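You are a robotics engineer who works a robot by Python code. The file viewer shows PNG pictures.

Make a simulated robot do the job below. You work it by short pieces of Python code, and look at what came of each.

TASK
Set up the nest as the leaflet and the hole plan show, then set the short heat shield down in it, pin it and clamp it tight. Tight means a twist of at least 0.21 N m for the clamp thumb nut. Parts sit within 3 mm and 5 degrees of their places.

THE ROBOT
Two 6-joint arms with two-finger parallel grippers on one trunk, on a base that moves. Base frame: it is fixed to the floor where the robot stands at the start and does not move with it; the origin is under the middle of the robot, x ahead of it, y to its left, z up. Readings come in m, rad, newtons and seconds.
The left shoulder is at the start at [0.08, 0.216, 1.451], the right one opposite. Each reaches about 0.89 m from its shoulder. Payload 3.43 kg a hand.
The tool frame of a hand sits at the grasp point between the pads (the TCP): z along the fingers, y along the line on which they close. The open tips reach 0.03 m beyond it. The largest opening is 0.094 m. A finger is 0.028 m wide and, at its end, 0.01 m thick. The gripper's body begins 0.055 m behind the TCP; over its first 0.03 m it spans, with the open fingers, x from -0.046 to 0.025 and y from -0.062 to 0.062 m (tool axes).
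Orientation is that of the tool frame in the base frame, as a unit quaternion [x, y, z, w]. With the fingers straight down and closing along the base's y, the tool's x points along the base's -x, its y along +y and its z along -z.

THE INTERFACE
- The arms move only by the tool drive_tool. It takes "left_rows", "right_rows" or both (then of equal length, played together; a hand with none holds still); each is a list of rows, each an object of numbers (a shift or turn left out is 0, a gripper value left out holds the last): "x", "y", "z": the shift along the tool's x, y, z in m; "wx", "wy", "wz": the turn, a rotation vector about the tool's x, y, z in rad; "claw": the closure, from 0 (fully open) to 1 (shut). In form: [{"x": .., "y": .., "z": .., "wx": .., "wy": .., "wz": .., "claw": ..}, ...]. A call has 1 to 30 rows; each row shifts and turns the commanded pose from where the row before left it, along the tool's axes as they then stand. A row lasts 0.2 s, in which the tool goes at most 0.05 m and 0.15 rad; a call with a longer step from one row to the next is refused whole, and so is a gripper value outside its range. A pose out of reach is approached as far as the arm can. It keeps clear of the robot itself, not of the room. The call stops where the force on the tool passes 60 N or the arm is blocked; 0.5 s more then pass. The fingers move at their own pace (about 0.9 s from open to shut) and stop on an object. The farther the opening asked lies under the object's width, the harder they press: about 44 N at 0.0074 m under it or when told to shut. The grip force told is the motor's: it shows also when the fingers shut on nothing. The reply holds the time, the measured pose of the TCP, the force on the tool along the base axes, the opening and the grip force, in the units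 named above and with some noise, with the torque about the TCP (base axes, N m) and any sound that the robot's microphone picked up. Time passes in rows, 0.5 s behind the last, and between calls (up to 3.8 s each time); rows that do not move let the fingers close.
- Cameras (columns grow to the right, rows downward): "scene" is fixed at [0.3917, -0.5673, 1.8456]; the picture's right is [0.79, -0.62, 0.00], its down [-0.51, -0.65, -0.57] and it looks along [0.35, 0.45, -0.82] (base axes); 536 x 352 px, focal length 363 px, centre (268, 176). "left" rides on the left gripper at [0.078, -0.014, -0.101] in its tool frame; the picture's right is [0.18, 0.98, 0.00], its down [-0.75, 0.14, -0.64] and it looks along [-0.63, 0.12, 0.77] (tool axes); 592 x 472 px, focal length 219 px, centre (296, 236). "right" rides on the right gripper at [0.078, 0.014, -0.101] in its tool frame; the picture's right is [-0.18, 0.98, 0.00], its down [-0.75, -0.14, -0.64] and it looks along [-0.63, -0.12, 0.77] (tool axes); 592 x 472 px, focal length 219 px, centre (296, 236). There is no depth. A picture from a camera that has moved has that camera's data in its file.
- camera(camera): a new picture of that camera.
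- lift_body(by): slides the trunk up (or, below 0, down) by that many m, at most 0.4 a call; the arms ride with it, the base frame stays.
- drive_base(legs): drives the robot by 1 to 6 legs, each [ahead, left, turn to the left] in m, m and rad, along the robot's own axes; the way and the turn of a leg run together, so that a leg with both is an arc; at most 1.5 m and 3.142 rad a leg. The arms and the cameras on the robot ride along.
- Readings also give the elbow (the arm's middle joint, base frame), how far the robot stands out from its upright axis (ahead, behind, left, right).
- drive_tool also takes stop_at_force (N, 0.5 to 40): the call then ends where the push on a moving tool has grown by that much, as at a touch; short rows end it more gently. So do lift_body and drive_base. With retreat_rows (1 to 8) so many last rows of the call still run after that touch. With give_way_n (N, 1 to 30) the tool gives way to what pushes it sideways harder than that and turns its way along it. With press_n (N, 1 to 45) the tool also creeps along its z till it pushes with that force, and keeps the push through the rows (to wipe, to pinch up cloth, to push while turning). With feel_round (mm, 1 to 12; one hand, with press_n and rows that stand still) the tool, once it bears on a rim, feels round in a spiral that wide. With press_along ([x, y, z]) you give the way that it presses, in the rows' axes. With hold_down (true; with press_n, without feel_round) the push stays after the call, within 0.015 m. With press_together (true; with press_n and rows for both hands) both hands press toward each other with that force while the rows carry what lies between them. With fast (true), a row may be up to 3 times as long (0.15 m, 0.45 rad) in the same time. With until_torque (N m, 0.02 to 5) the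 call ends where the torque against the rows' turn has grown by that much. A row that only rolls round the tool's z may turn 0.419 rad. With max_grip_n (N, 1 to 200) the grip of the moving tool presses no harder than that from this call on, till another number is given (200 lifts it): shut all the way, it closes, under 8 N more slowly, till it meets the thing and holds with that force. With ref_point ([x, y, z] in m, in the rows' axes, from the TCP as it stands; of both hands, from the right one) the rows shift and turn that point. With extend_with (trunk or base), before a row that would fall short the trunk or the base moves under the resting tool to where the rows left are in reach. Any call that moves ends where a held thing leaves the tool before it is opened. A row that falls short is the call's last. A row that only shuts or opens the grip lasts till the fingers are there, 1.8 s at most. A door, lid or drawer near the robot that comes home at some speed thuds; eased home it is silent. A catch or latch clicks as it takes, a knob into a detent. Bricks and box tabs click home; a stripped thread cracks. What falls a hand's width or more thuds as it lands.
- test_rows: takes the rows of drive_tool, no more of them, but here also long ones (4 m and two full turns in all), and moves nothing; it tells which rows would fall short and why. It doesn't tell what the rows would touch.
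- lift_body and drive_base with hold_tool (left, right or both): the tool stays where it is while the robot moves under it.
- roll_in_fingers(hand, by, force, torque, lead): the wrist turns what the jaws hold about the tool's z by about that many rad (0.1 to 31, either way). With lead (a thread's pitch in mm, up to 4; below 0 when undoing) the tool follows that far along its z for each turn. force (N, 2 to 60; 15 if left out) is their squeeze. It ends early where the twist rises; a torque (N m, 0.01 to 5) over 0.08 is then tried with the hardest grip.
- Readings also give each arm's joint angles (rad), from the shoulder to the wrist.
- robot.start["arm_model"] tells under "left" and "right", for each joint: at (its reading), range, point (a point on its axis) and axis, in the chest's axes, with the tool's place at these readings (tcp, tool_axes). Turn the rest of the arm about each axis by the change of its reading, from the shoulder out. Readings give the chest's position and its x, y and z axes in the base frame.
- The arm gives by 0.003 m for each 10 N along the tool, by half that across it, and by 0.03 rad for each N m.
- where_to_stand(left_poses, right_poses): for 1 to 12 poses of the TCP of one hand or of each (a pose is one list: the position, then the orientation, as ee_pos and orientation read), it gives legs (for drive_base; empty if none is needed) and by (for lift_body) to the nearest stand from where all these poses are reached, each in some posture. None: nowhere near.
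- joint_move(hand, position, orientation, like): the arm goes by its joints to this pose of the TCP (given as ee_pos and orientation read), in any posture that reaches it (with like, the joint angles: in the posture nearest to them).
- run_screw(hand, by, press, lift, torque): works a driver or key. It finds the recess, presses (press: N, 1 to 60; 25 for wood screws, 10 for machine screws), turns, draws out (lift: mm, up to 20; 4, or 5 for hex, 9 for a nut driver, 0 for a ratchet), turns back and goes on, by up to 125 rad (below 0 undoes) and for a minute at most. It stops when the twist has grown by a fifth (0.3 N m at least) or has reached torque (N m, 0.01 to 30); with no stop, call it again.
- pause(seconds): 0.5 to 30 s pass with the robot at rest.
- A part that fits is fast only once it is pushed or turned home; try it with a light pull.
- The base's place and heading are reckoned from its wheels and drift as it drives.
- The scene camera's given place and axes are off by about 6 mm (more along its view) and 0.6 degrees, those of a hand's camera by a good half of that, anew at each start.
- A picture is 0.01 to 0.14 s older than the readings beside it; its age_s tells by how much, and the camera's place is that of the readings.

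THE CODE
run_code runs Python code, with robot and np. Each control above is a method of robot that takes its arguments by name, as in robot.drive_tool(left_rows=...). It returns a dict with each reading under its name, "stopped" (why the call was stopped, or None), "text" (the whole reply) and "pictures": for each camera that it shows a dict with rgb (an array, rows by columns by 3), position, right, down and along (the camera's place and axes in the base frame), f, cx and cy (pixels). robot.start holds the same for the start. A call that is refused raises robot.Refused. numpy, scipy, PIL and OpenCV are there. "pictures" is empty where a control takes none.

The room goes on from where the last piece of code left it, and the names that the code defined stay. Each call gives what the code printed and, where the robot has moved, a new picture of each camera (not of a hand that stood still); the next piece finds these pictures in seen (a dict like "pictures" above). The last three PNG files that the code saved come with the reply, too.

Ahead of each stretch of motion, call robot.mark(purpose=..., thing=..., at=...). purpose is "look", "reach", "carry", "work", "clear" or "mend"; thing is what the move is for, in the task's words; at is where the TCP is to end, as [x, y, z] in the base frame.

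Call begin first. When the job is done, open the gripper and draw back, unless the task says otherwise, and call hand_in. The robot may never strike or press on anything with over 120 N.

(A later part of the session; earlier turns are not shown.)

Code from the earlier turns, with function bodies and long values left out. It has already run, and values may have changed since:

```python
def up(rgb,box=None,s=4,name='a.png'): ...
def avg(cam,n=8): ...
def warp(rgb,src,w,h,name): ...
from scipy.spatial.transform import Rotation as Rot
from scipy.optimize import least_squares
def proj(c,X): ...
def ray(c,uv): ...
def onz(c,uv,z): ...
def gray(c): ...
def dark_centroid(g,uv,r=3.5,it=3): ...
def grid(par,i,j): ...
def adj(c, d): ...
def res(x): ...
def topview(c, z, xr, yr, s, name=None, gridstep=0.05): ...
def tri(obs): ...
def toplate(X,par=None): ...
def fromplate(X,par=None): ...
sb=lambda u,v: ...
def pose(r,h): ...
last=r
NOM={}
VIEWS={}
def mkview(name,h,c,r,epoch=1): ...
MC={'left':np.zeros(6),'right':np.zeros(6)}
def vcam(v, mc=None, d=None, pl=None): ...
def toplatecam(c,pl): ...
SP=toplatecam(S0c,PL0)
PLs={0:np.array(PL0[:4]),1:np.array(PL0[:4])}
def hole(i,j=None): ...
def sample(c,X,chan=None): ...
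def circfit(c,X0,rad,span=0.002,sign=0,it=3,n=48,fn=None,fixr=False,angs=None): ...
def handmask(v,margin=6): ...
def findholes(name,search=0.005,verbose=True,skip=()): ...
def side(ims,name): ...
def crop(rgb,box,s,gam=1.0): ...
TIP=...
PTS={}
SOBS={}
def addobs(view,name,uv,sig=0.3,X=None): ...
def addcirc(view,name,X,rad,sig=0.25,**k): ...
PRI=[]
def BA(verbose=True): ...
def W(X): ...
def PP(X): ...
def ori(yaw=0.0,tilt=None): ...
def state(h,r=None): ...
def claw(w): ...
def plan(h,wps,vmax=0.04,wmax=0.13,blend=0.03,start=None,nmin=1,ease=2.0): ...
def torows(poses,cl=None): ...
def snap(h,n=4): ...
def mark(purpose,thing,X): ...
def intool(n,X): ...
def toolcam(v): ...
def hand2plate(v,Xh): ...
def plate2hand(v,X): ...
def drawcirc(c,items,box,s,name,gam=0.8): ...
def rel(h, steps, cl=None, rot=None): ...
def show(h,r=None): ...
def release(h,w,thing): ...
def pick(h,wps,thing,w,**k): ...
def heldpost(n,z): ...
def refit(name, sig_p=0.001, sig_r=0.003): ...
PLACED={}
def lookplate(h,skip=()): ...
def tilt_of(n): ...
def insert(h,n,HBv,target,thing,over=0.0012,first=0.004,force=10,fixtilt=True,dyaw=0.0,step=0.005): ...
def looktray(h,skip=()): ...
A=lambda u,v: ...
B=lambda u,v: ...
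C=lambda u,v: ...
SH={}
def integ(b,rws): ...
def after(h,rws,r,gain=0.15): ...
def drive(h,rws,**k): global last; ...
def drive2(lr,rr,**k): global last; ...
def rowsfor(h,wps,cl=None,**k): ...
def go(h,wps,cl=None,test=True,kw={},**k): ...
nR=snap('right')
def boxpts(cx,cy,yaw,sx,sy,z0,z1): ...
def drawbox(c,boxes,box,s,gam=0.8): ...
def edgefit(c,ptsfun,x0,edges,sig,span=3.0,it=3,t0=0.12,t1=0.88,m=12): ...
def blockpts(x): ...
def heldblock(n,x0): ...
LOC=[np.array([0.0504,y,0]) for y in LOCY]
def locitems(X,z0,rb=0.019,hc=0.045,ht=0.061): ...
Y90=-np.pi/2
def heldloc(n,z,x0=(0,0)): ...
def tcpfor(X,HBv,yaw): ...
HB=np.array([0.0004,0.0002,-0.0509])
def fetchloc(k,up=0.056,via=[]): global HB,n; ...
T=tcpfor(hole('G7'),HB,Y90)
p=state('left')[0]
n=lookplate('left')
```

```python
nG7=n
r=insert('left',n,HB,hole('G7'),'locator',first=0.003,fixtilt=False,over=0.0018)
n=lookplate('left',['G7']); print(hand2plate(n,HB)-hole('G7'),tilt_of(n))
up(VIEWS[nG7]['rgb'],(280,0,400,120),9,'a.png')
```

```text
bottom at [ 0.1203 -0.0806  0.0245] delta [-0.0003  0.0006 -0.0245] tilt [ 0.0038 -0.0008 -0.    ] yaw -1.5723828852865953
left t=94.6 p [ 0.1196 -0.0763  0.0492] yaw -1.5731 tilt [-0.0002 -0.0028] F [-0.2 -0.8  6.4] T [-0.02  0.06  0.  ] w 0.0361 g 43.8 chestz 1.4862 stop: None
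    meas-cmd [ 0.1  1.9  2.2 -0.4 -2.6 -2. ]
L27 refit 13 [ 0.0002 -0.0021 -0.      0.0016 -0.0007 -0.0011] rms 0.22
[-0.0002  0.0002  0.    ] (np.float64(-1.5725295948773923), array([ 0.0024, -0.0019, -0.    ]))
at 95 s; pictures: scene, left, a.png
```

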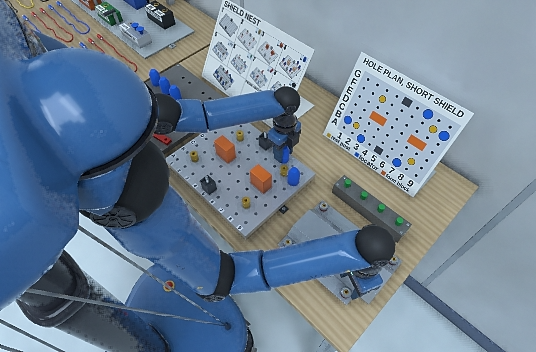

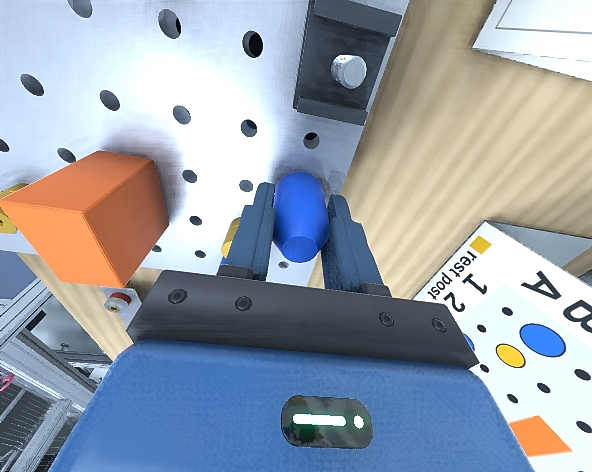

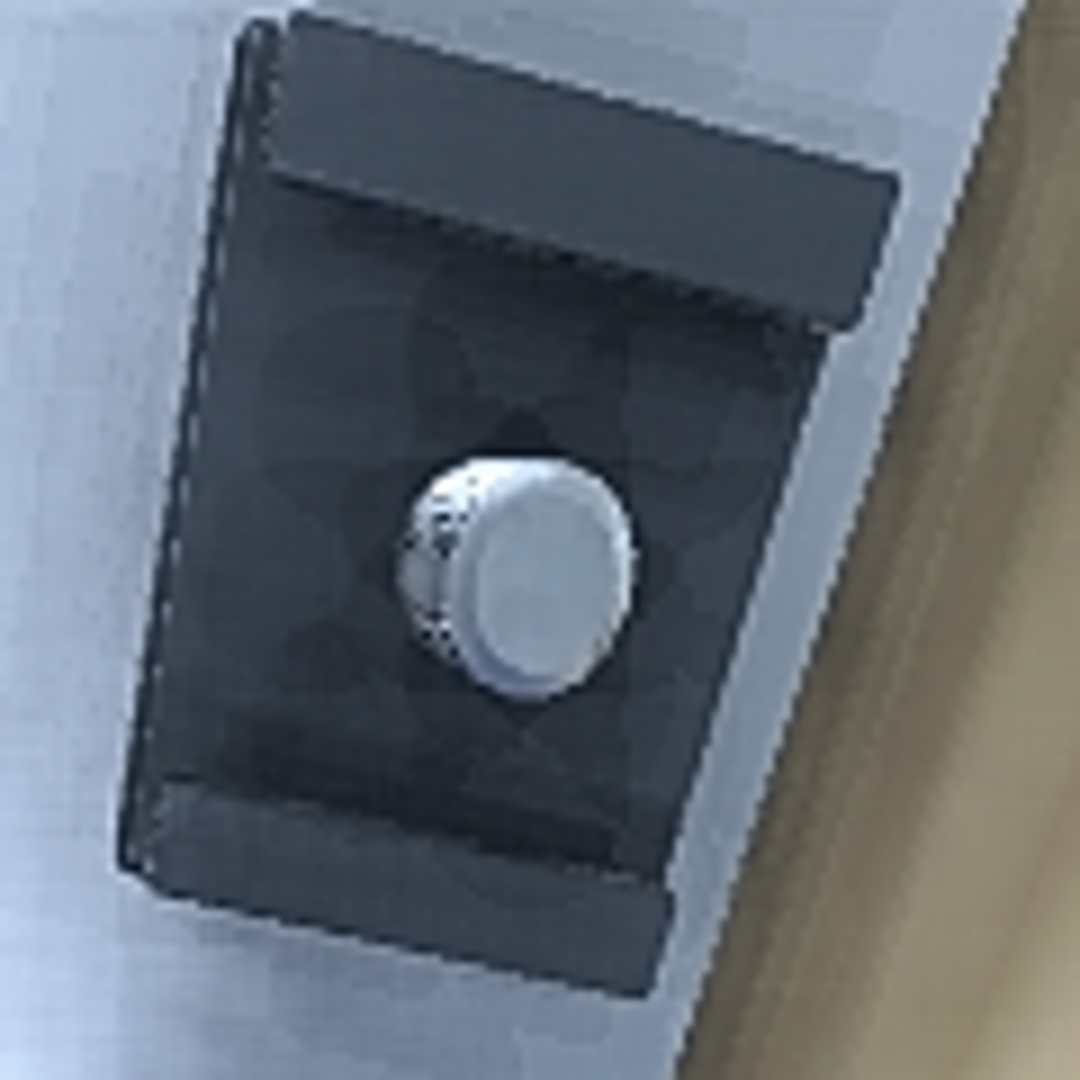

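```python
PLACED['G7']='loc'
fetchloc(2,up=0.061)
assert 0.034<last['left_grip_width']<0.038
T=tcpfor(hole('A7'),HB,Y90); mark('carry','locator',T); p=state('left')[0]
go('left',[(p+[0,0,0.068],None,0.035),([-0.056,0.16,0.105],None,0.05),([-0.06,-0.01,0.105],None,0.035),(T+[0,0,0.052],None,0.018),(T+[0,0,0.024],ori(Y90))],vmax=0.042)
n=lookplate('left'); t,b=heldloc(n,HB[2]); print(hand2plate(n,HB)-hole('A7'),tilt_of(n))
```

```text
left t=96.5 p [ 0.1199 -0.0766  0.0487] yaw -1.5731 tilt [ 0.0013 -0.0015] F [ 0.2 -0.   0.2] T [-0.01  0.02  0.06] w 0.0538 g 0.0 chestz 1.4861 stop: None
    meas-cmd [ 0.4  1.5  1.7  1.1 -1.3 -2. ]
left t=100.6 p [0.0506 0.391  0.0359] yaw -1.5731 tilt [ 0.0013 -0.0015] F [-0.1 -0.4 -0.6] T [-0.02  0.02 -0.01] w 0.0538 g 0.0 chestz 1.4862 stop: None
    meas-cmd [ 0.2 -0.3 -1.6  1.3 -1.5 -2.3]
left t=101.8 p [0.051 0.391 0.036] yaw -1.5731 tilt [ 0.0013 -0.0015] F [-0.7 -0.1 -0.3] T [-0.03  0.    0.01] w 0.036 g 44.2 chestz 1.4862 stop: None
    meas-cmd [ 0.5 -0.3 -1.3  1.1 -1.3 -2. ]
L28 refit 2 [-0.0001  0.0006 -0.      0.     -0.0001 -0.0007] rms 0.05
[ 0.0004 -0.0006 -0.0485]
held top [-0.001   0.0001  0.0125] 0.00114 bottom [ 0.0009  0.0001 -0.0485] 5e-05
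HB [ 0.0006  0.0002 -0.0485]
left t=106.0 p [-0.1212 -0.0782  0.0727] yaw -1.5731 tilt [ 0.0013 -0.0015] F [-0.1  0.  -1.4] T [-0.02  0.    0.  ] w 0.036 g 43.8 chestz 1.4862 stop: None
    meas-cmd [-1.   1.2  0.2  1.3 -1.5 -2.3]
L29 refit 14 [ 0.0004 -0.0002 -0.0003  0.0027  0.0001 -0.0011] rms 0.21
held top [-0.0007  0.0004  0.0125] 0.00129 bottom [ 0.001   0.0002 -0.0485] 0.0001
[-0.0006  0.0011  0.024 ] (np.float64(-1.5723948505812007), array([ 0.0046, -0.0002, -0.    ]))
at 106 s; pictures: scene, left, a.png
```

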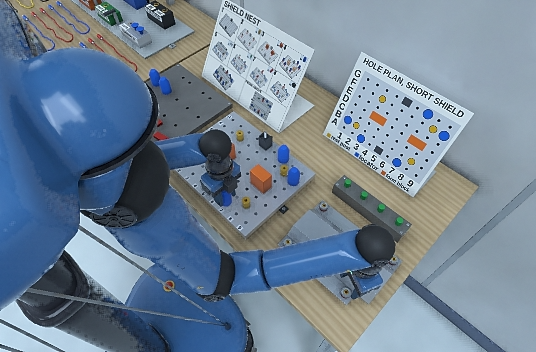

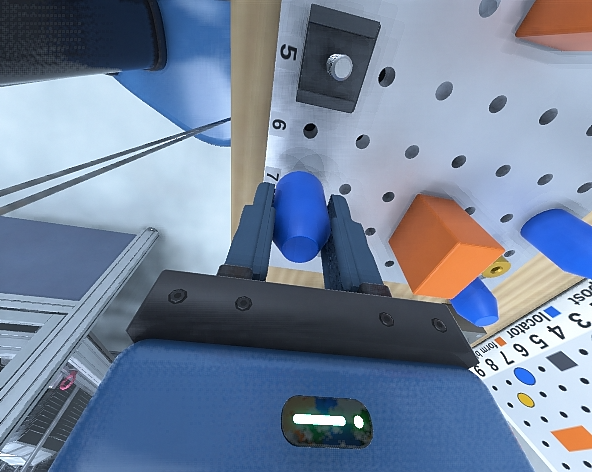

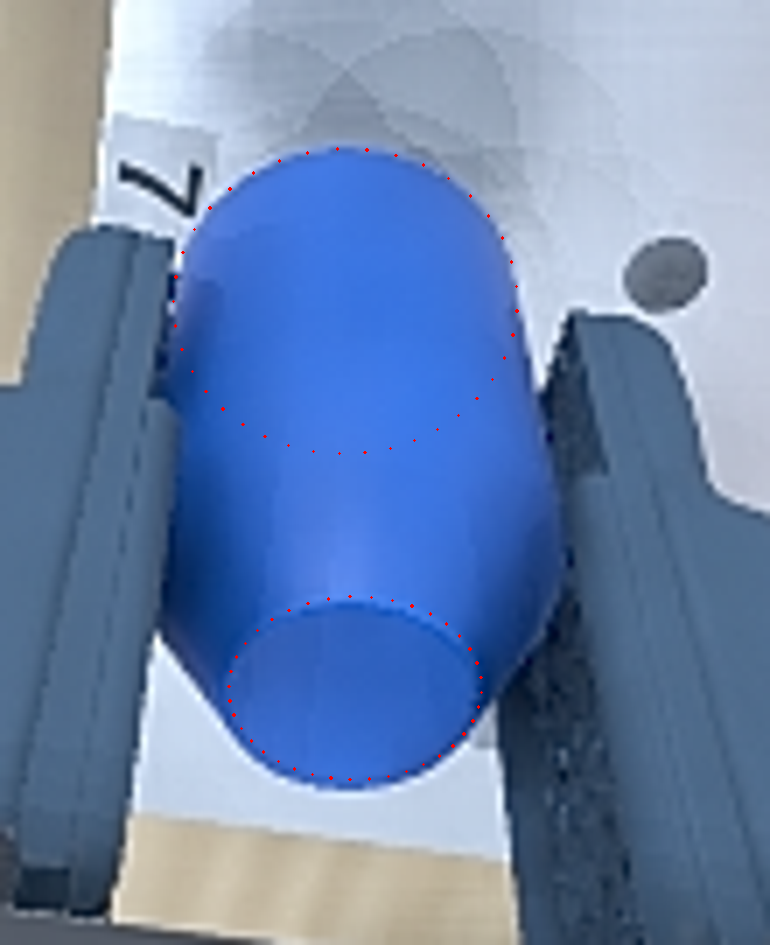

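```python
nA7=n
r=insert('left',n,HB,hole('A7'),'locator',first=0.003,fixtilt=False,over=0.0018)
n=lookplate('left',['A7']); print(hand2plate(n,HB)-hole('A7'),tilt_of(n))
```

```text
bottom at [-0.1206 -0.0789  0.024 ] delta [ 0.0006 -0.0011 -0.024 ] tilt [ 0.0046 -0.0002 -0.    ] yaw -1.5723948505812007
left t=107.8 p [-0.12   -0.0794  0.0481] yaw -1.5731 tilt [ 0.0013 -0.0015] F [-2.   1.5  3. ] T [ 0.03  0.03 -0.03] w 0.036 g 44.5 chestz 1.4862 stop: None
    meas-cmd [-0.3  1.   1.4  1.1 -1.3 -2. ]
L30 refit 13 [ 0.0002 -0.0002  0.0002  0.0021 -0.0006  0.0001] rms 0.18
[ 0.0004  0.     -0.0002] (np.float64(-1.5721797161643847), array([ 0.0044, -0.0008, -0.    ]))
at 108 s; pictures: scene, left
```

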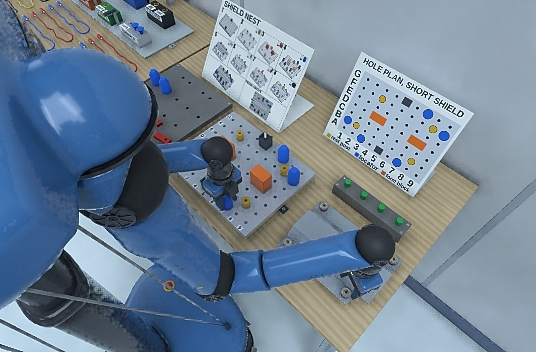

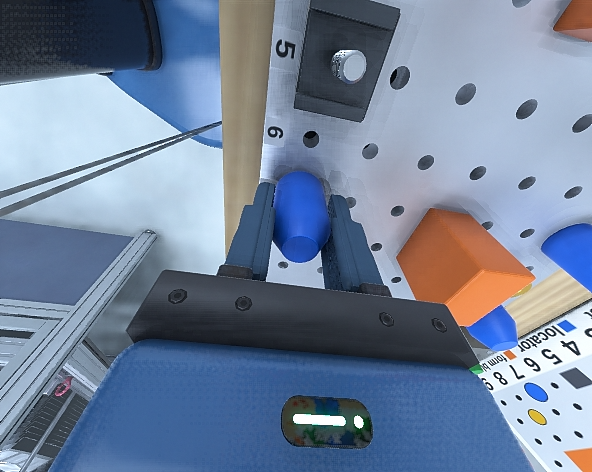

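```python
PLACED['A7']='loc'
fetchloc(1,up=0.058)
assert 0.034<last['left_grip_width']<0.038
T=tcpfor(hole('A3'),HB,Y90); mark('carry','locator',T); p=state('left')[0]
go('left',[(p+[0,0,0.068],None,0.035),(T+[0,0,0.057],None,0.018),(T+[0,0,0.024],ori(Y90))],vmax=0.042)
n=lookplate('left'); t,b=heldloc(n,HB[2]); print(hand2plate(n,HB)-hole('A3'),tilt_of(n))
```

```text
left t=109.5 p [-0.1199 -0.0795  0.0478] yaw -1.5731 tilt [ 0.0013 -0.0015] F [ 0.5  0.5 -0.1] T [ 0.    0.   -0.02] w 0.0541 g 0.0 chestz 1.4861 stop: None
    meas-cmd [-0.1  0.9  1.1  1.1 -1.3 -2. ]
left t=114.0 p [0.0515 0.4526 0.0389] yaw -1.5731 tilt [ 0.0013 -0.0015] F [0.1 0.4 0.4] T [-0.02  0.02  0.01] w 0.0541 g 0.0 chestz 1.4862 stop: None
    meas-cmd [ 1.1 -1.   1.4  1.3 -1.5 -2.3]
left t=115.1 p [0.0507 0.4534 0.0384] yaw -1.5716 tilt [-0.001   0.0071] F [-2.2 -0.6  0. ] T [ 0.    0.1  -0.02] w 0.036 g 44.4 chestz 1.4861 stop: None
    meas-cmd [ 0.1 -0.   0.7 -1.2  7.4 -0.5]
L31 refit 1 [ 0.0005  0.0002 -0.0006  0.0003 -0.0009 -0.0001] rms 0.08
[ 0.0001 -0.0005 -0.0503]
held top [-0.0014  0.0001  0.0107] 0.00128 bottom [ 0.0004  0.     -0.0503] 5e-05
HB [ 0.0001  0.0002 -0.0503]
left t=118.9 p [-0.1209  0.0805  0.0737] yaw -1.5731 tilt [0.0002 0.0028] F [ 0.3  0.6 -1.5] T [ 0.02  0.02 -0.02] w 0.036 g 43.9 chestz 1.4862 stop: None
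    meas-cmd [-0.7  0.3 -0.6  0.2  2.8 -2.3]
L32 refit 17 [ 0.0006 -0.0006  0.0005  0.0022 -0.001  -0.0001] rms 0.21
held top [-0.0003  0.      0.0107] 0.00121 bottom [ 0.0004  0.0002 -0.0503] 8e-05
[-0.0002 -0.0001  0.0239] (np.float64(-1.5725961807598998), array([0.0043, 0.002 , 0.    ]))
at 119 s; pictures: scene, left, a.png
```

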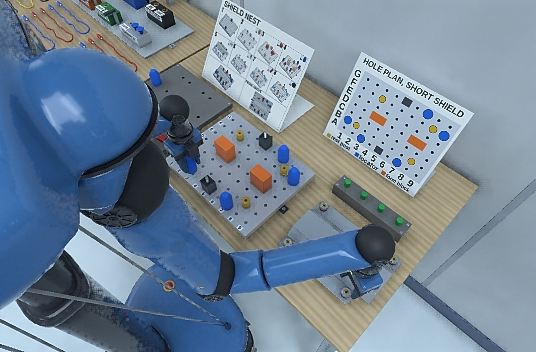

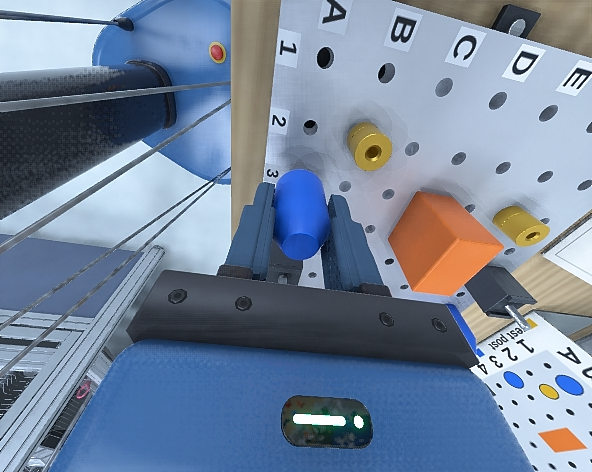

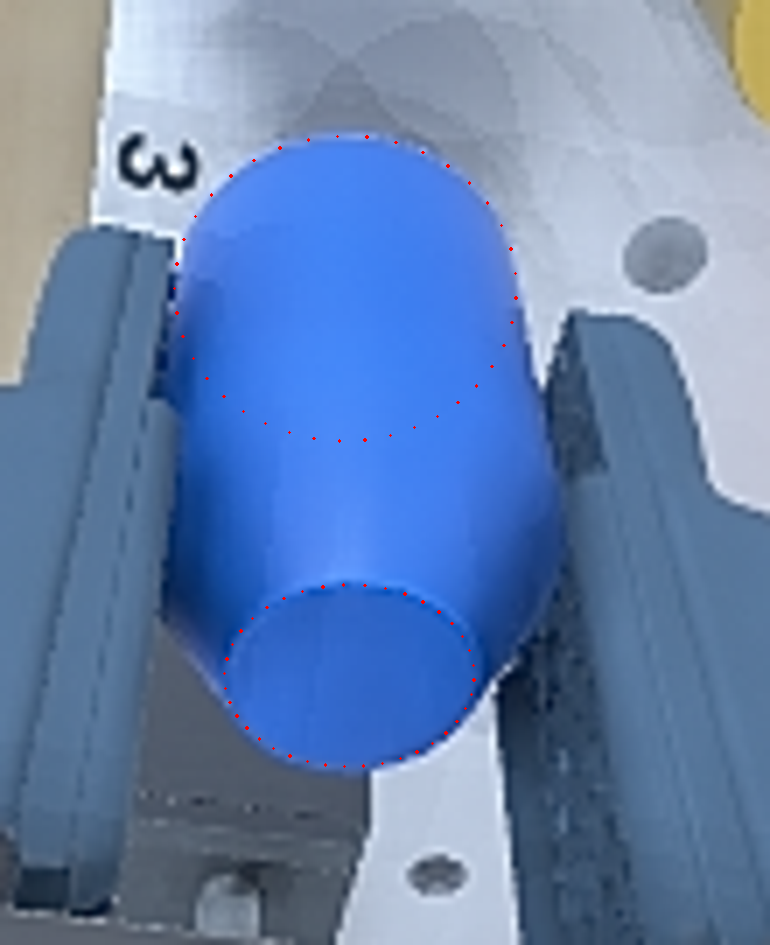

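```python
r=insert('left',n,HB,hole('A3'),'locator',first=0.003,fixtilt=False,over=0.0018)
n=lookplate('left',['A3']); e=hand2plate(n,HB)-hole('A3'); print(e,tilt_of(n))
assert np.abs(e).max()<0.0012 and not r['stopped']
PLACED['A3']='loc'
fetchloc(0,up=0.054)
assert 0.034<last['left_grip_width']<0.038
T=tcpfor(hole('B1'),HB,Y90); mark('carry','locator',T); p=state('left')[0]
go('left',[(p+[0,0,0.058],None,0.03),(T+[0,0,0.046],None,0.018),(T+[0,0,0.024],ori(Y90))],vmax=0.042)
n=lookplate('left'); t,b=heldloc(n,HB[2]); print(hand2plate(n,HB)-hole('B1'),tilt_of(n))
```

```text
bottom at [-0.1202  0.0799  0.0239] delta [ 0.0002  0.0001 -0.0239] tilt [0.0043 0.002  0.    ] yaw -1.5725961807598998
left t=120.7 p [-0.1209  0.0801  0.0487] yaw -1.5716 tilt [ 0.0013 -0.0015] F [-0.5 -1.5  4.8] T [-0.01 -0.04  0.01] w 0.036 g 44.0 chestz 1.4862 stop: None
    meas-cmd [-0.9 -0.2  0.2  1.3 -1.9 -0.5]
L33 refit 11 [ 0.0006  0.      0.0012  0.0011 -0.0013 -0.0007] rms 0.17
[ 0.      0.0001 -0.0003] (np.float64(-1.572647544552073), array([ 0.0031, -0.0023, -0.    ]))
left t=122.3 p [-0.1208  0.0799  0.0484] yaw -1.5716 tilt [ 0.0013 -0.0015] F [ 0.4  0.  -0.1] T [-0.04  0.01  0.  ] w 0.0542 g 0.1 chestz 1.4861 stop: None
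    meas-cmd [-0.8 -0.3 -0.1  1.3 -1.9 -0.5]
left t=126.4 p [0.0521 0.517  0.037 ] yaw -1.5716 tilt [ 0.0013 -0.0015] F [ 0.1  0.3 -0.2] T [ 0.01  0.02 -0.03] w 0.0542 g 0.1 chestz 1.4862 stop: None
    meas-cmd [ 1.7  1.2 -0.5  1.3 -1.5 -0.8]
left t=127.3 p [0.0517 0.5171 0.0365] yaw -1.5731 tilt [0.0015 0.0013] F [-2.8 -0.7 -0.3] T [-0.04  0.13 -0.05] w 0.0361 g 44.3 chestz 1.4861 stop: None
    meas-cmd [ 1.   1.1 -0.9  1.3  1.5 -2.2]
L34 refit 2 [-0.0003  0.0003 -0.0003  0.0001 -0.0003 -0.0008] rms 0.07
[ 0.0017 -0.001  -0.0487]
held top [0.0003 0.     0.0123] 0.00108 bottom [ 0.0023  0.0001 -0.0487] 5e-05
HB [ 0.002   0.0002 -0.0487]
left t=131.0 p [-0.0806  0.1636  0.0721] yaw -1.5716 tilt [ 0.0026 -0.003 ] F [ 0.6  0.7 -1.2] T [ 0.    0.04 -0.01] w 0.0361 g 44.2 chestz 1.4862 stop: None
    meas-cmd [-0.4  1.6 -0.6  2.7 -3.  -0.9]
L35 refit 13 [ 0.0002  0.0004  0.0005  0.0012 -0.0008 -0.0017] rms 0.2
held top [0.0008 0.0003 0.0123] 0.00137 bottom [ 0.0024  0.0002 -0.0487] 9e-05
[-0.0001  0.0021  0.0239] (np.float64(-1.5726122865712786), array([ 0.0046, -0.0019, -0.    ]))
at 131 s; pictures: scene, left, a.png
```

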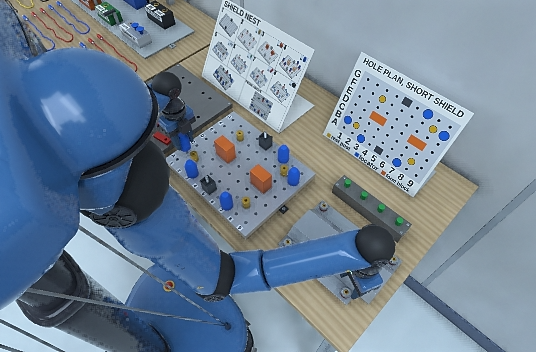

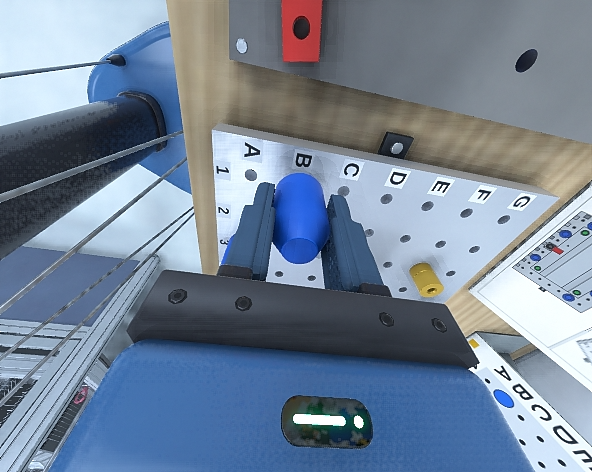

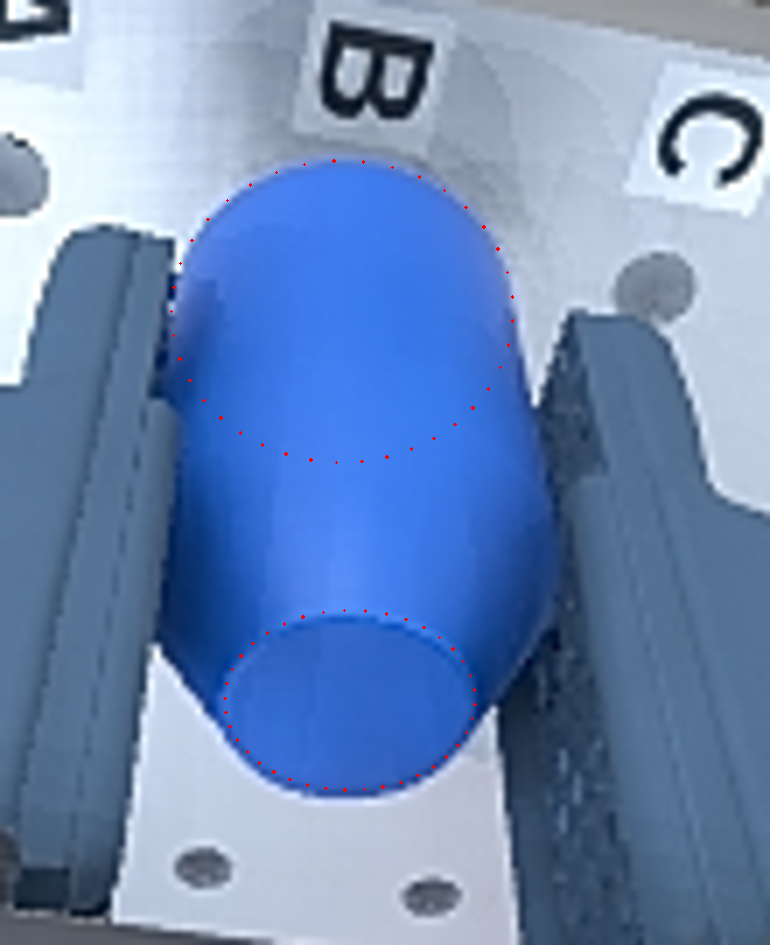

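```python
r=insert('left',n,HB,hole('B1'),'locator',first=0.003,fixtilt=False,over=0.0018)
n=lookplate('left',['B1']); e=hand2plate(n,HB)-hole('B1'); print(e,tilt_of(n)); PLACED['B1']='loc'
up(VIEWS['L12']['rgb'],(200,30,490,220),5,'a.png')
up(VIEWS['L9']['rgb'],(20,0,380,200),4.4,'b.png')
up(VIEWS['L14' if 'L14' in VIEWS else nR]['rgb'],(240,120,350,230),10,'c.png')
print(nR)
```

```text
bottom at [-0.0801  0.1621  0.0239] delta [ 0.0001 -0.0021 -0.0239] tilt [ 0.0046 -0.0019 -0.    ] yaw -1.5726122865712786
left t=133.0 p [-0.0804  0.1615  0.0483] yaw -1.5731 tilt [ 0.0056 -0.0004] F [-0.7  0.5  0.4] T [0.03 0.01 0.01] w 0.0361 g 44.5 chestz 1.4861 stop: stopped in row 8 (left hand): the force on the tool changed by as much as was asked; the commanded pose now lies on the row's line, as far along as the tool got
    ["stopped in row 8 (left hand): the force on the tool changed by as much as was asked; the commanded pose now lies on the row's line, as far along as the tool got"]
    meas-cmd [-0.2  1.4  1.4  5.2  0.1 -2.2]
L36 refit 10 [ 0.0007 -0.0003  0.0002  0.0003 -0.0004 -0.0003] rms 0.13
[ 0.0004 -0.0006 -0.0002] (np.float64(-1.5731496403291598), array([0.0074, 0.0004, 0.    ]))
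R14
at 133 s; pictures: scene, left, a.png, b.png, c.png
```

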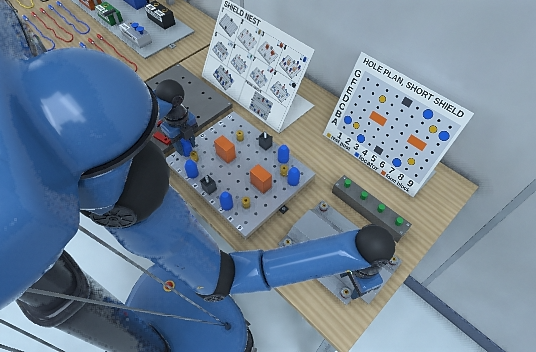

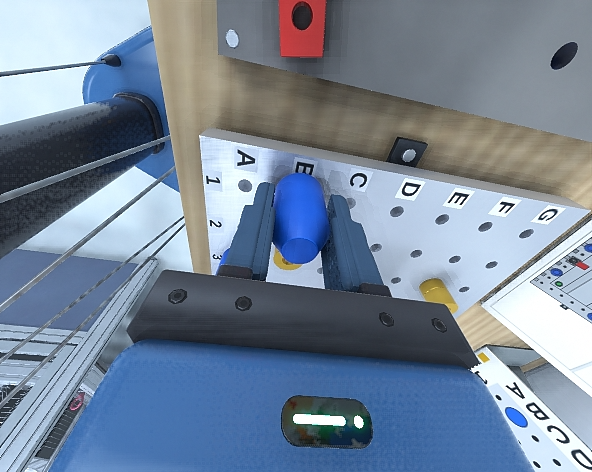

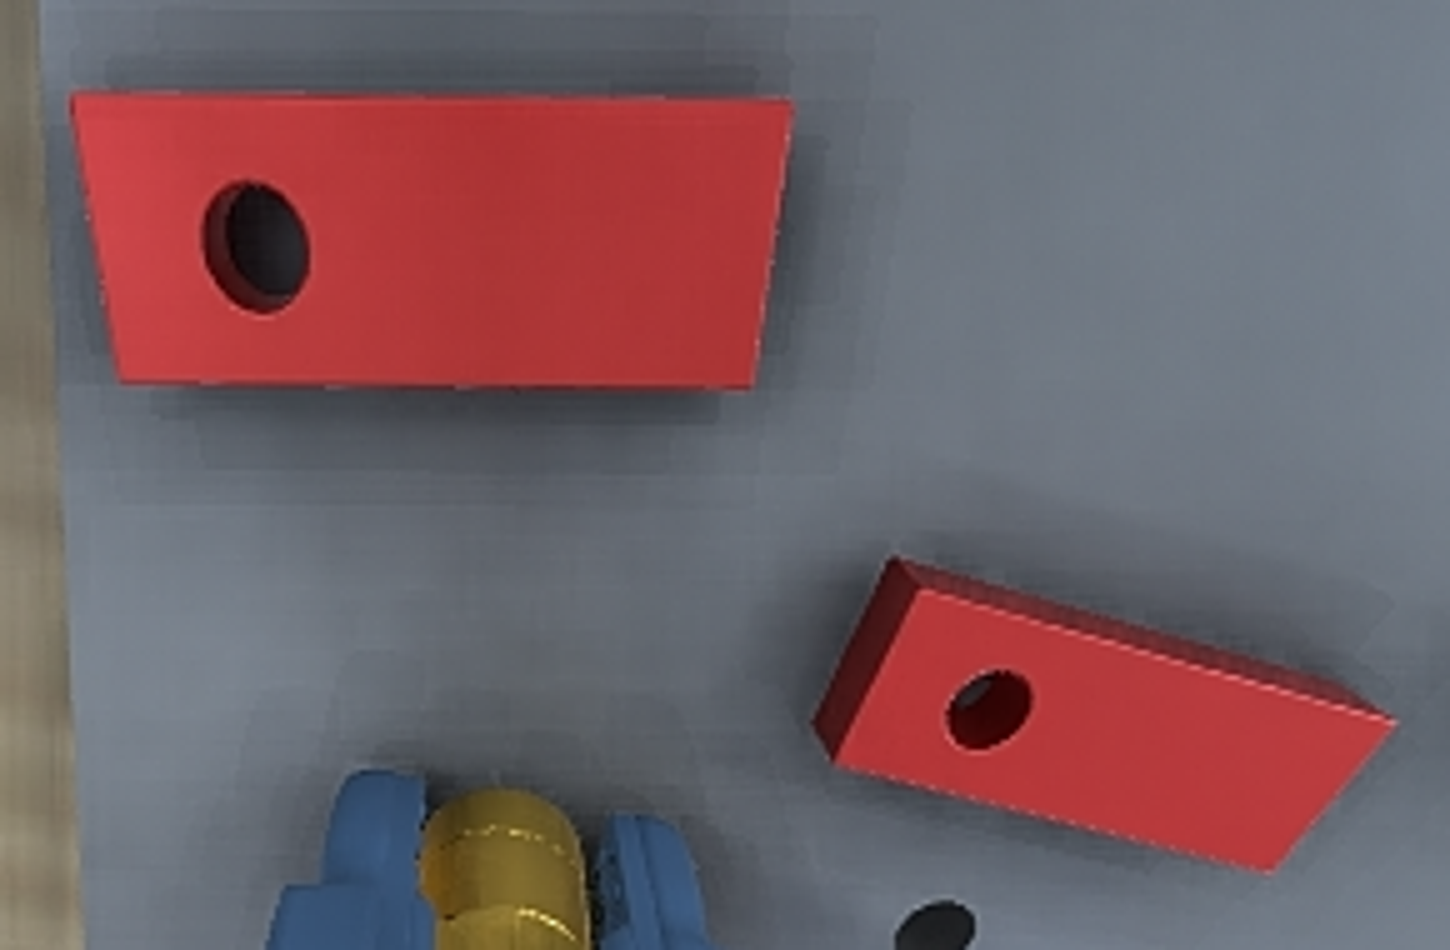

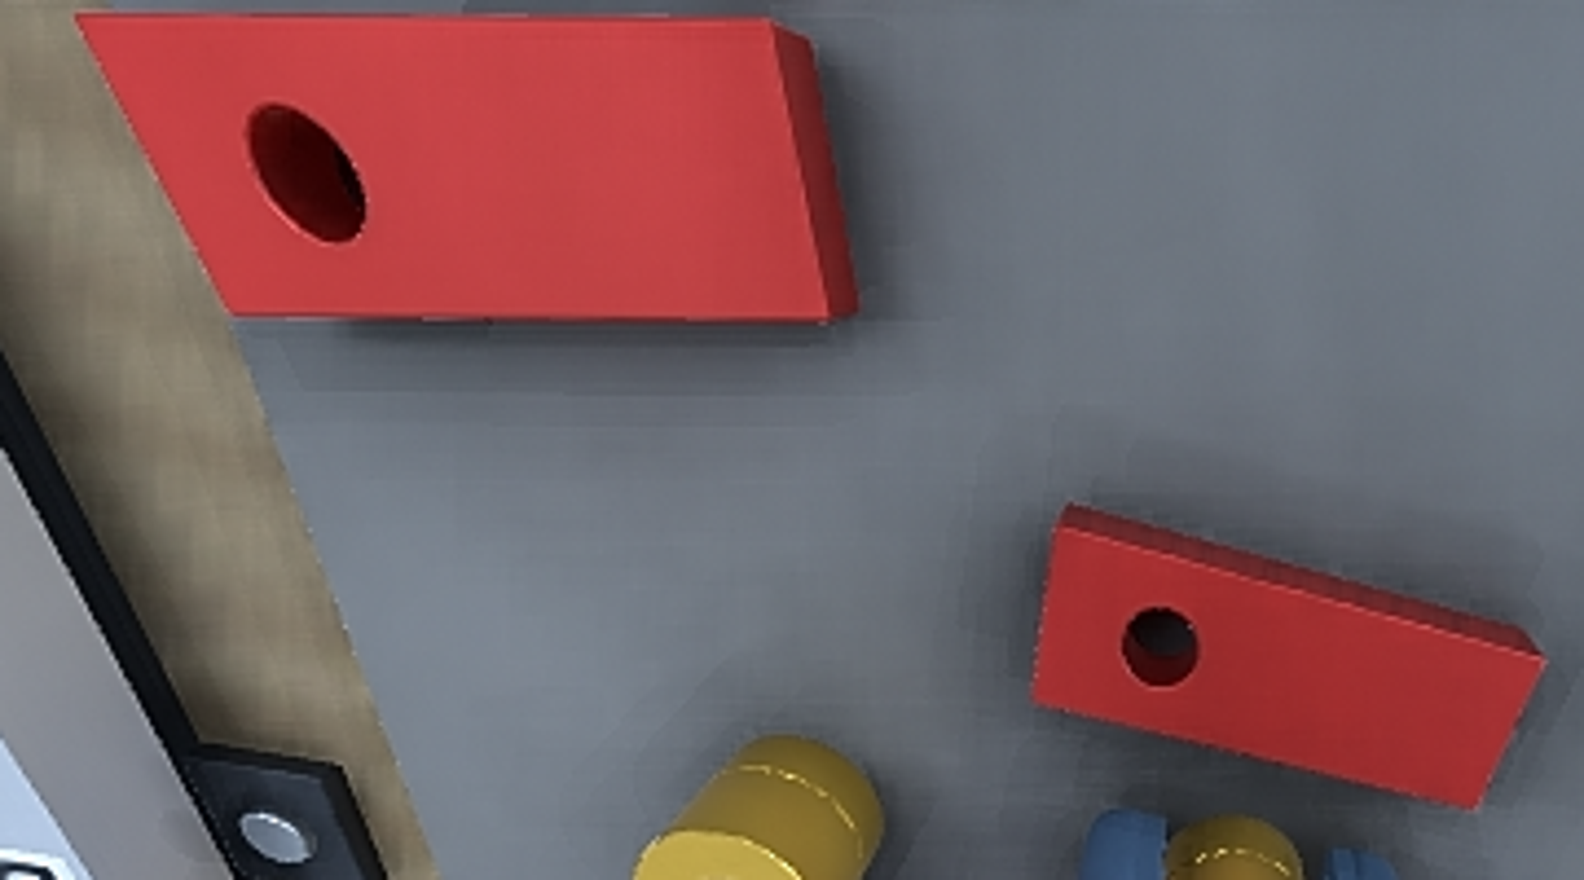

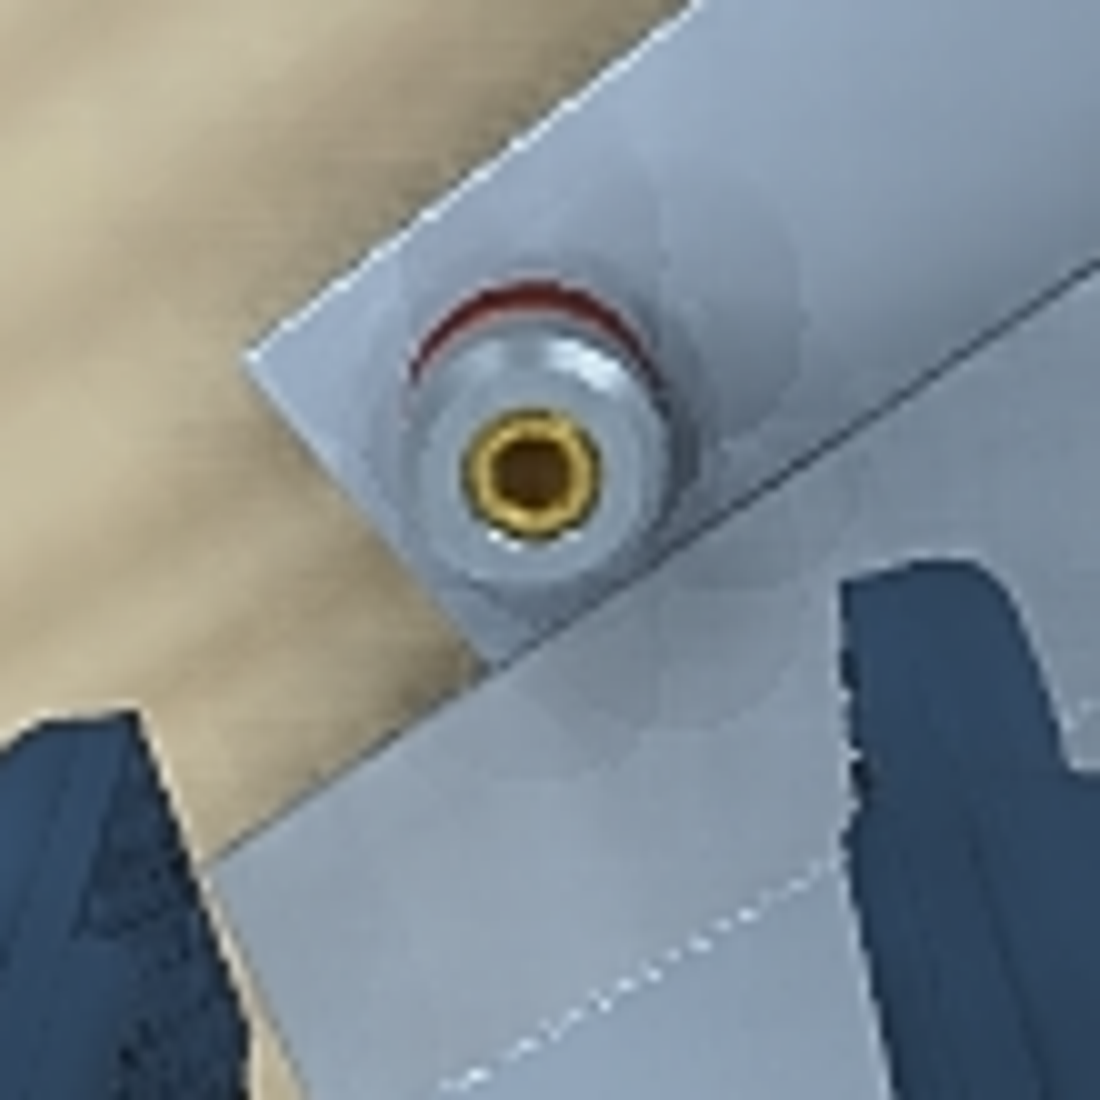

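```python
import inspect,time
def brass(view,X,verbose=True):
    c=vcam(view); yel=lambda s:(s[...,0]+s[...,1])/2-s[...,2]
    return circfit(c,X,0.0060,span=0.0028,fn=yel,sign=-1)
for nm,views in [('g_nl',['L10','L11']),('g_fl',['L10','L11','L13','L15','L17','L18','R1','R14']),('g_nr',['R1','R14']),('g_fr',['R1'])]:
    for v in views:
        f=brass(v,SH[nm]*[1,1,0]+[0,0,-0.003])
        print(nm,v,f and (f['X'],round(f['r'],4),round(f['rms'],5)))
        if f and f['rms']<0.0006: addobs(v,nm,f['uv'],0.3,f['X'])
for nm,uv in [('g_nl',(161,647)),('g_fl',(487,318)),('g_nr',(686,1097)),('g_fr',(1116,801))]: SOBS[nm]=C(*uv)[1]
# pins
pin1,e=tri([(vcam('L13'),np.array([595/7,120+1043/7])),B(1372,1205),C(704,103)]); pin2,e2=tri([(vcam('L13'),np.array([55/7,120+978/7])),B(1171,1230),C(851,212)]); print(pin1,e,pin2,e2)
for k,uv in enumerate([(704,103),(851,212),(1006,327),(1170,447)]):
    X=onz(SP,C(*uv)[1],pin1[2]); print(k,X); SOBS['pin%d'%(k+1)]=C(*uv)[1]
    for v in ['L10','L11','L13','L15','L17','L18','R1','R14']:
        c=vcam(v); uv2=proj(c,X)
        if not(10<uv2[0]<582 and 10<uv2[1]<460): continue
        f=circfit(c,X,0.008,span=0.003)
        if f is None: continue
        col=sample(c,f['X'][None])[0]
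        print('  ',v,f['X'],round(f['r'],4),round(f['rms'],5),col)
        if col[1]>col[0]+40 and col[1]>col[2]+20 and f['rms']<0.0007: addobs(v,'pin%d'%(k+1),f['uv'],0.4,f['X'])
```

```text
g_nl L10 (array([-0.0777, -0.2841, -0.003 ]), np.float64(0.0058), np.float64(0.0001))
g_nl L11 (array([-0.0778, -0.2841, -0.003 ]), np.float64(0.0058), np.float64(0.0001))
g_fl L10 (array([ 0.0819, -0.2808, -0.003 ]), np.float64(0.0056), np.float64(0.00039))
g_fl L11 (array([ 0.0815, -0.2807, -0.003 ]), np.float64(0.0057), np.float64(0.00036))
g_fl L13 (array([ 0.0822, -0.2807, -0.003 ]), np.float64(0.0059), np.float64(9e-05))
g_fl L15 (array([ 0.0821, -0.2806, -0.003 ]), np.float64(0.0058), np.float64(9e-05))
g_fl L17 (array([ 0.0821, -0.2808, -0.003 ]), np.float64(0.0059), np.float64(0.00018))
g_fl L18 (array([ 0.082 , -0.2807, -0.003 ]), np.float64(0.0058), np.float64(0.00016))
g_fl R1 (array([ 0.0824, -0.2811, -0.003 ]), np.float64(0.0058), np.float64(0.00011))
g_fl R14 (array([ 0.0803, -0.2816, -0.003 ]), np.float64(0.0058), np.float64(0.00018))
g_nr R1 (array([-0.0731, -0.4847, -0.003 ]), np.float64(0.0058), np.float64(0.00015))
g_nr R14 (array([-0.0737, -0.4836, -0.003 ]), np.float64(0.0058), np.float64(7e-05))
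g_fr R1 (array([ 0.0877, -0.5212, -0.003 ]), np.float64(0.0058), np.float64(0.00031))
[ 0.1748 -0.2903  0.0334] 0.39682733758809263 [ 0.1752 -0.3499  0.0329] 0.43931562733607166
0 [ 0.1762 -0.2897  0.0334]
   L10 [ 0.1754 -0.2948  0.0334] 0.0078 0.00151 [40.3998 62.7806 93.5788]
   L11 [ 0.1749 -0.2879  0.0334] 0.0107 0.0013 [ 54.933   92.7709 146.741 ]
   L13 [ 0.1754 -0.2903  0.0334] 0.0088 0.00063 [ 71.2485 194.75   117.3168]
   L15 [ 0.1751 -0.29    0.0334] 0.009 0.00067 [ 78.4542 198.3536 123.9951]
   L17 [ 0.1753 -0.2901  0.0334] 0.0089 0.00062 [ 74.0442 198.1763 121.1561]
   L18 [ 0.1769 -0.2905  0.0334] 0.0096 0.00104 [ 76.6636 201.4354 124.2779]
   R1 [ 0.1761 -0.2901  0.0334] 0.0088 0.00084 [ 53.4617 162.1868  91.6437]
   R14 [ 0.1727 -0.2898  0.0334] 0.0089 0.00091 [ 66.5393 174.7382 107.3903]
1 [ 0.176  -0.3491  0.0334]
   L10 [ 0.1765 -0.3498  0.0334] 0.0097 0.00117 [ 87.3614 206.5418 138.5099]
   L11 [ 0.1754 -0.3505  0.0334] 0.0089 0.00098 [ 97.4291 208.5548 147.6256]
   L17 [ 0.1755 -0.3505  0.0334] 0.0088 0.00069 [ 71.9281 201.5    123.0975]
   L18 [ 0.1753 -0.3502  0.0334] 0.0088 0.00071 [ 76.9496 202.0848 127.2994]
   R1 [ 0.1756 -0.3504  0.0334] 0.0089 0.00075 [ 50.3305 165.7648  93.7587]
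   R14 [ 0.1732 -0.3496  0.0334] 0.0091 0.00099 [ 61.8738 177.0124 106.7476]
2 [ 0.1758 -0.409   0.0334]
   L10 [ 0.1763 -0.4109  0.0334] 0.0089 0.0011 [ 86.226  200.9215 133.407 ]
   L11 [ 0.1754 -0.4103  0.0334] 0.0091 0.00114 [ 99.8755 223.1677 153.8385]
   R1 [ 0.1759 -0.4105  0.0334] 0.0089 0.00118 [26.1057 52.095  63.2259]
   R14 [ 0.178  -0.4099  0.0334] 0.007 0.00143 [32.5228 37.5679 44.1468]
3 [ 0.1761 -0.4692  0.0334]
   R1 [ 0.1818 -0.4701  0.0334] 0.0071 0.00136 [41.3177 61.5053 83.4889]
   R14 [ 0.1743 -0.4694  0.0334] 0.0089 0.00149 [22.3352 26.0852 31.7814]
at 133 s; pictures: none, as the robot has not moved
```

```python
src=None
def BA(verbose=True,only=None):
    vs=[n for n in VIEWS if len(VIEWS[n]['obs'])>=2 and (only is None or n in only)]; ps=list(PTS)
    x=np.r_[MC['left'],MC['right'],PLs[0],PLs[1][[0,1,3]],0.0135,0.047,0.03,np.concatenate([VIEWS[n]['d'] for n in vs]),np.concatenate([PTS[p] for p in ps])]
    OB={n:(np.array([hole(*k[1:]) if k[0]=='h' else np.zeros(3) for k,_,_ in VIEWS[n]['obs']]),[(i,k[1]) for i,(k,_,_) in enumerate(VIEWS[n]['obs']) if k[0]=='p'],np.array([a[1] for a in VIEWS[n]['obs']]),np.array([a[2] for a in VIEWS[n]['obs']])) for n in vs}
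    def unpack(x):
        mc={'left':x[:6],'right':x[6:12]}; pl={0:x[12:16],1:np.array([x[16],x[17],x[14],x[18]])}
        ds={n:x[22+6*i:28+6*i] for i,n in enumerate(vs)}; o=22+6*len(vs); pt={p:x[o+3*i:o+3*i+3] for i,p in enumerate(ps)}
        return mc,pl,ds,pt
    def res(x,split=False):
        mc,pl,ds,pt=unpack(x); o={}
        for h in mc:
            o['m'+h]=mc[h]/np.array([.003]*3+[.006]*3)
            A=Rot.from_rotvec(mc[h][3:]).as_matrix()@NOM[h][1]; c=dict(position=NOM[h][0]+mc[h][:3],right=A[:,0],down=A[:,1],along=A[:,2],f=218.8,cx=296,cy=236)
            o['t'+h]=np.concatenate([(proj(c,[a*x[19],b*x[20],x[21]])-uv)/s for a,b,uv,s in TIP[h]])
        o['fing']=(x[19:22]-[0.0135,0.047,0.03])/[.001,.0007,.0007]
        o['odo']=(pl[1]-pl[0])[[0,1,3]]/[.005,.005,.01]
        for n in vs:
            v=VIEWS[n]; c=vcam(v,mc[v['h']],ds[n],pl[v['epoch']]); X,ip,UV,sg=OB[n]; X=X.copy()
            for i,k in ip: X[i]=pt[k]
            o[n]=((proj(c,X)-UV)/sg[:,None]).ravel(); o['d'+n]=ds[n]/np.array([.0006]*3+[.0012]*3)
        o['scene']=np.concatenate([(proj(SP,pt[p])-SOBS[p])/0.35 for p in ps if p in SOBS])
        o['pri']=np.concatenate([np.atleast_1d(f(pt)) for f in PRI])
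        o['weak']=np.concatenate([(pt[p]-PTS[p])/0.05 for p in ps])
        return o if split else np.concatenate(list(o.values()))
    r=least_squares(res,x,loss='soft_l1',f_scale=2.0,x_scale=0.001,max_nfev=5)
    mc,pl,ds,pt=unpack(r.x)
    for h in mc: MC[h]=mc[h].copy()
    for e in pl: PLs[e]=pl[e].copy()
    for n in vs: VIEWS[n]['d']=ds[n].copy()
    for p in ps: PTS[p]=pt[p].copy()
    sd=np.sqrt(np.diag(np.linalg.inv(r.jac.T@r.jac)))
    if verbose:
        print('MC',MC,'\nsd',sd[:12]); print('PL',PLs,'sd',sd[12:19],'fing',r.x[19:22])
        print({k:round(float(np.sqrt(np.mean(a**2))),2) for k,a in res(r.x,True).items()})
    return r
PRI.append(lambda pt:np.array([pt[k][2]-pt['g_fl'][2] for k in('g_nl','g_nr','g_fr')])/0.0001)
t0=time.time(); r=BA(only=['L0','R0','L1','R1','L2','L3','L4','L5','L7','L10','L11','L12','L13','R14','L15','L17','L20','L22','L23','L26','L29','L32','L35']); print(time.time()-t0)
for p in PTS: print(p,PTS[p])
G=PTS['g_fl']*[1,1,0]; zt=PTS['g_fl'][2]
it=[(G+[0,0,zt],0.011),(G+[0,0,zt-0.003],0.013),(G+[0,0,zt-0.009],0.013),(G+[0,0,zt-0.0175],0.013)]
drawcirc(vcam('L15'),it,(25,120,110,190),14,'a.png')
```

```text
MC {'left': array([ 0.0027, -0.0031,  0.0026,  0.0066, -0.0043, -0.0058]), 'right': array([-0.0013,  0.0023,  0.0009, -0.0101, -0.0002,  0.0056])} 
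sd [0.0002 0.0001 0.0008 0.0004 0.0004 0.0006 0.0004 0.0002 0.0008 0.0012 0.0014 0.001 ]
PL {0: array([0.7295, 0.0271, 0.9111, 0.1248]), 1: array([0.7292, 0.0264, 0.9111, 0.1243])} sd [0.0006 0.0006 0.0008 0.0011 0.0002 0.0002 0.0005] fing [0.0136 0.0477 0.0299]
{'mleft': 0.94, 'tleft': 0.74, 'mright': 0.88, 'tright': 0.58, 'fing': 0.59, 'odo': 0.09, 'L0': 0.39, 'dL0': 0.77, 'R0': 0.35, 'dR0': 0.24, 'L1': 0.23, 'dL1': 0.38, 'R1': 0.22, 'dR1': 0.53, 'L2': 0.14, 'dL2': 0.37, 'L3': 0.12, 'dL3': 0.44, 'L4': 0.27, 'dL4': 1.23, 'L5': 0.24, 'dL5': 0.71, 'L7': 0.19, 'dL7': 0.75, 'L10': 0.28, 'dL10': 1.13, 'L11': 0.32, 'dL11': 0.47, 'L12': 0.24, 'dL12': 0.66, 'L13': 0.22, 'dL13': 0.25, 'R14': 0.94, 'dR14': 0.32, 'L15': 0.2, 'dL15': 0.59, 'L17': 0.21, 'dL17': 0.48, 'L20': 0.24, 'dL20': 1.0, 'L22': 0.4, 'dL22': 0.24, 'L23': 0.23, 'dL23': 0.66, 'L26': 0.27, 'dL26': 0.85, 'L29': 0.28, 'dL29': 0.5, 'L32': 0.23, 'dL32': 0.44, 'L35': 0.24, 'dL35': 0.57, 'scene': 0.56, 'pri': 0.09, 'weak': 0.0}
6.310174465179443
post1 [-0.03    0.4901  0.0178]
post2 [-0.03    0.4241  0.0178]
post3 [-0.03    0.358   0.0178]
loc1 [0.0499 0.5151 0.0491]
loc3 [0.0501 0.3908 0.0491]
loc4 [0.0503 0.3286 0.0491]
post4 [-0.0301  0.2921  0.0178]
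nut1 [-0.1038  0.4982  0.0042]
strap1 [-0.0968  0.2544 -0.0002]
strap2 [-0.0683  0.3424 -0.0002]
screwR [-0.1322  0.2401 -0.0116]
screwL [-0.1322  0.5422 -0.0119]
screwFR [ 0.1708  0.2402 -0.0111]
bk2_fr [0.1231 0.3021 0.0525]
bk2_fl [0.1237 0.3583 0.0517]
bk2_br [0.1567 0.3023 0.0528]
bk1_fl [0.1238 0.479  0.0508]
bk1_bl [0.1576 0.4786 0.0513]
nut2 [-0.0907  0.4311  0.0042]
g_nl [-0.0774 -0.2847 -0.0036]
g_fl [ 0.0825 -0.2812 -0.0036]
g_nr [-0.0732 -0.4845 -0.0036]
g_fr [ 0.0875 -0.521  -0.0036]
pin1 [ 0.1753 -0.2902  0.0334]
pin2 [ 0.1746 -0.3496  0.0341]
at 133 s; pictures: a.png
```

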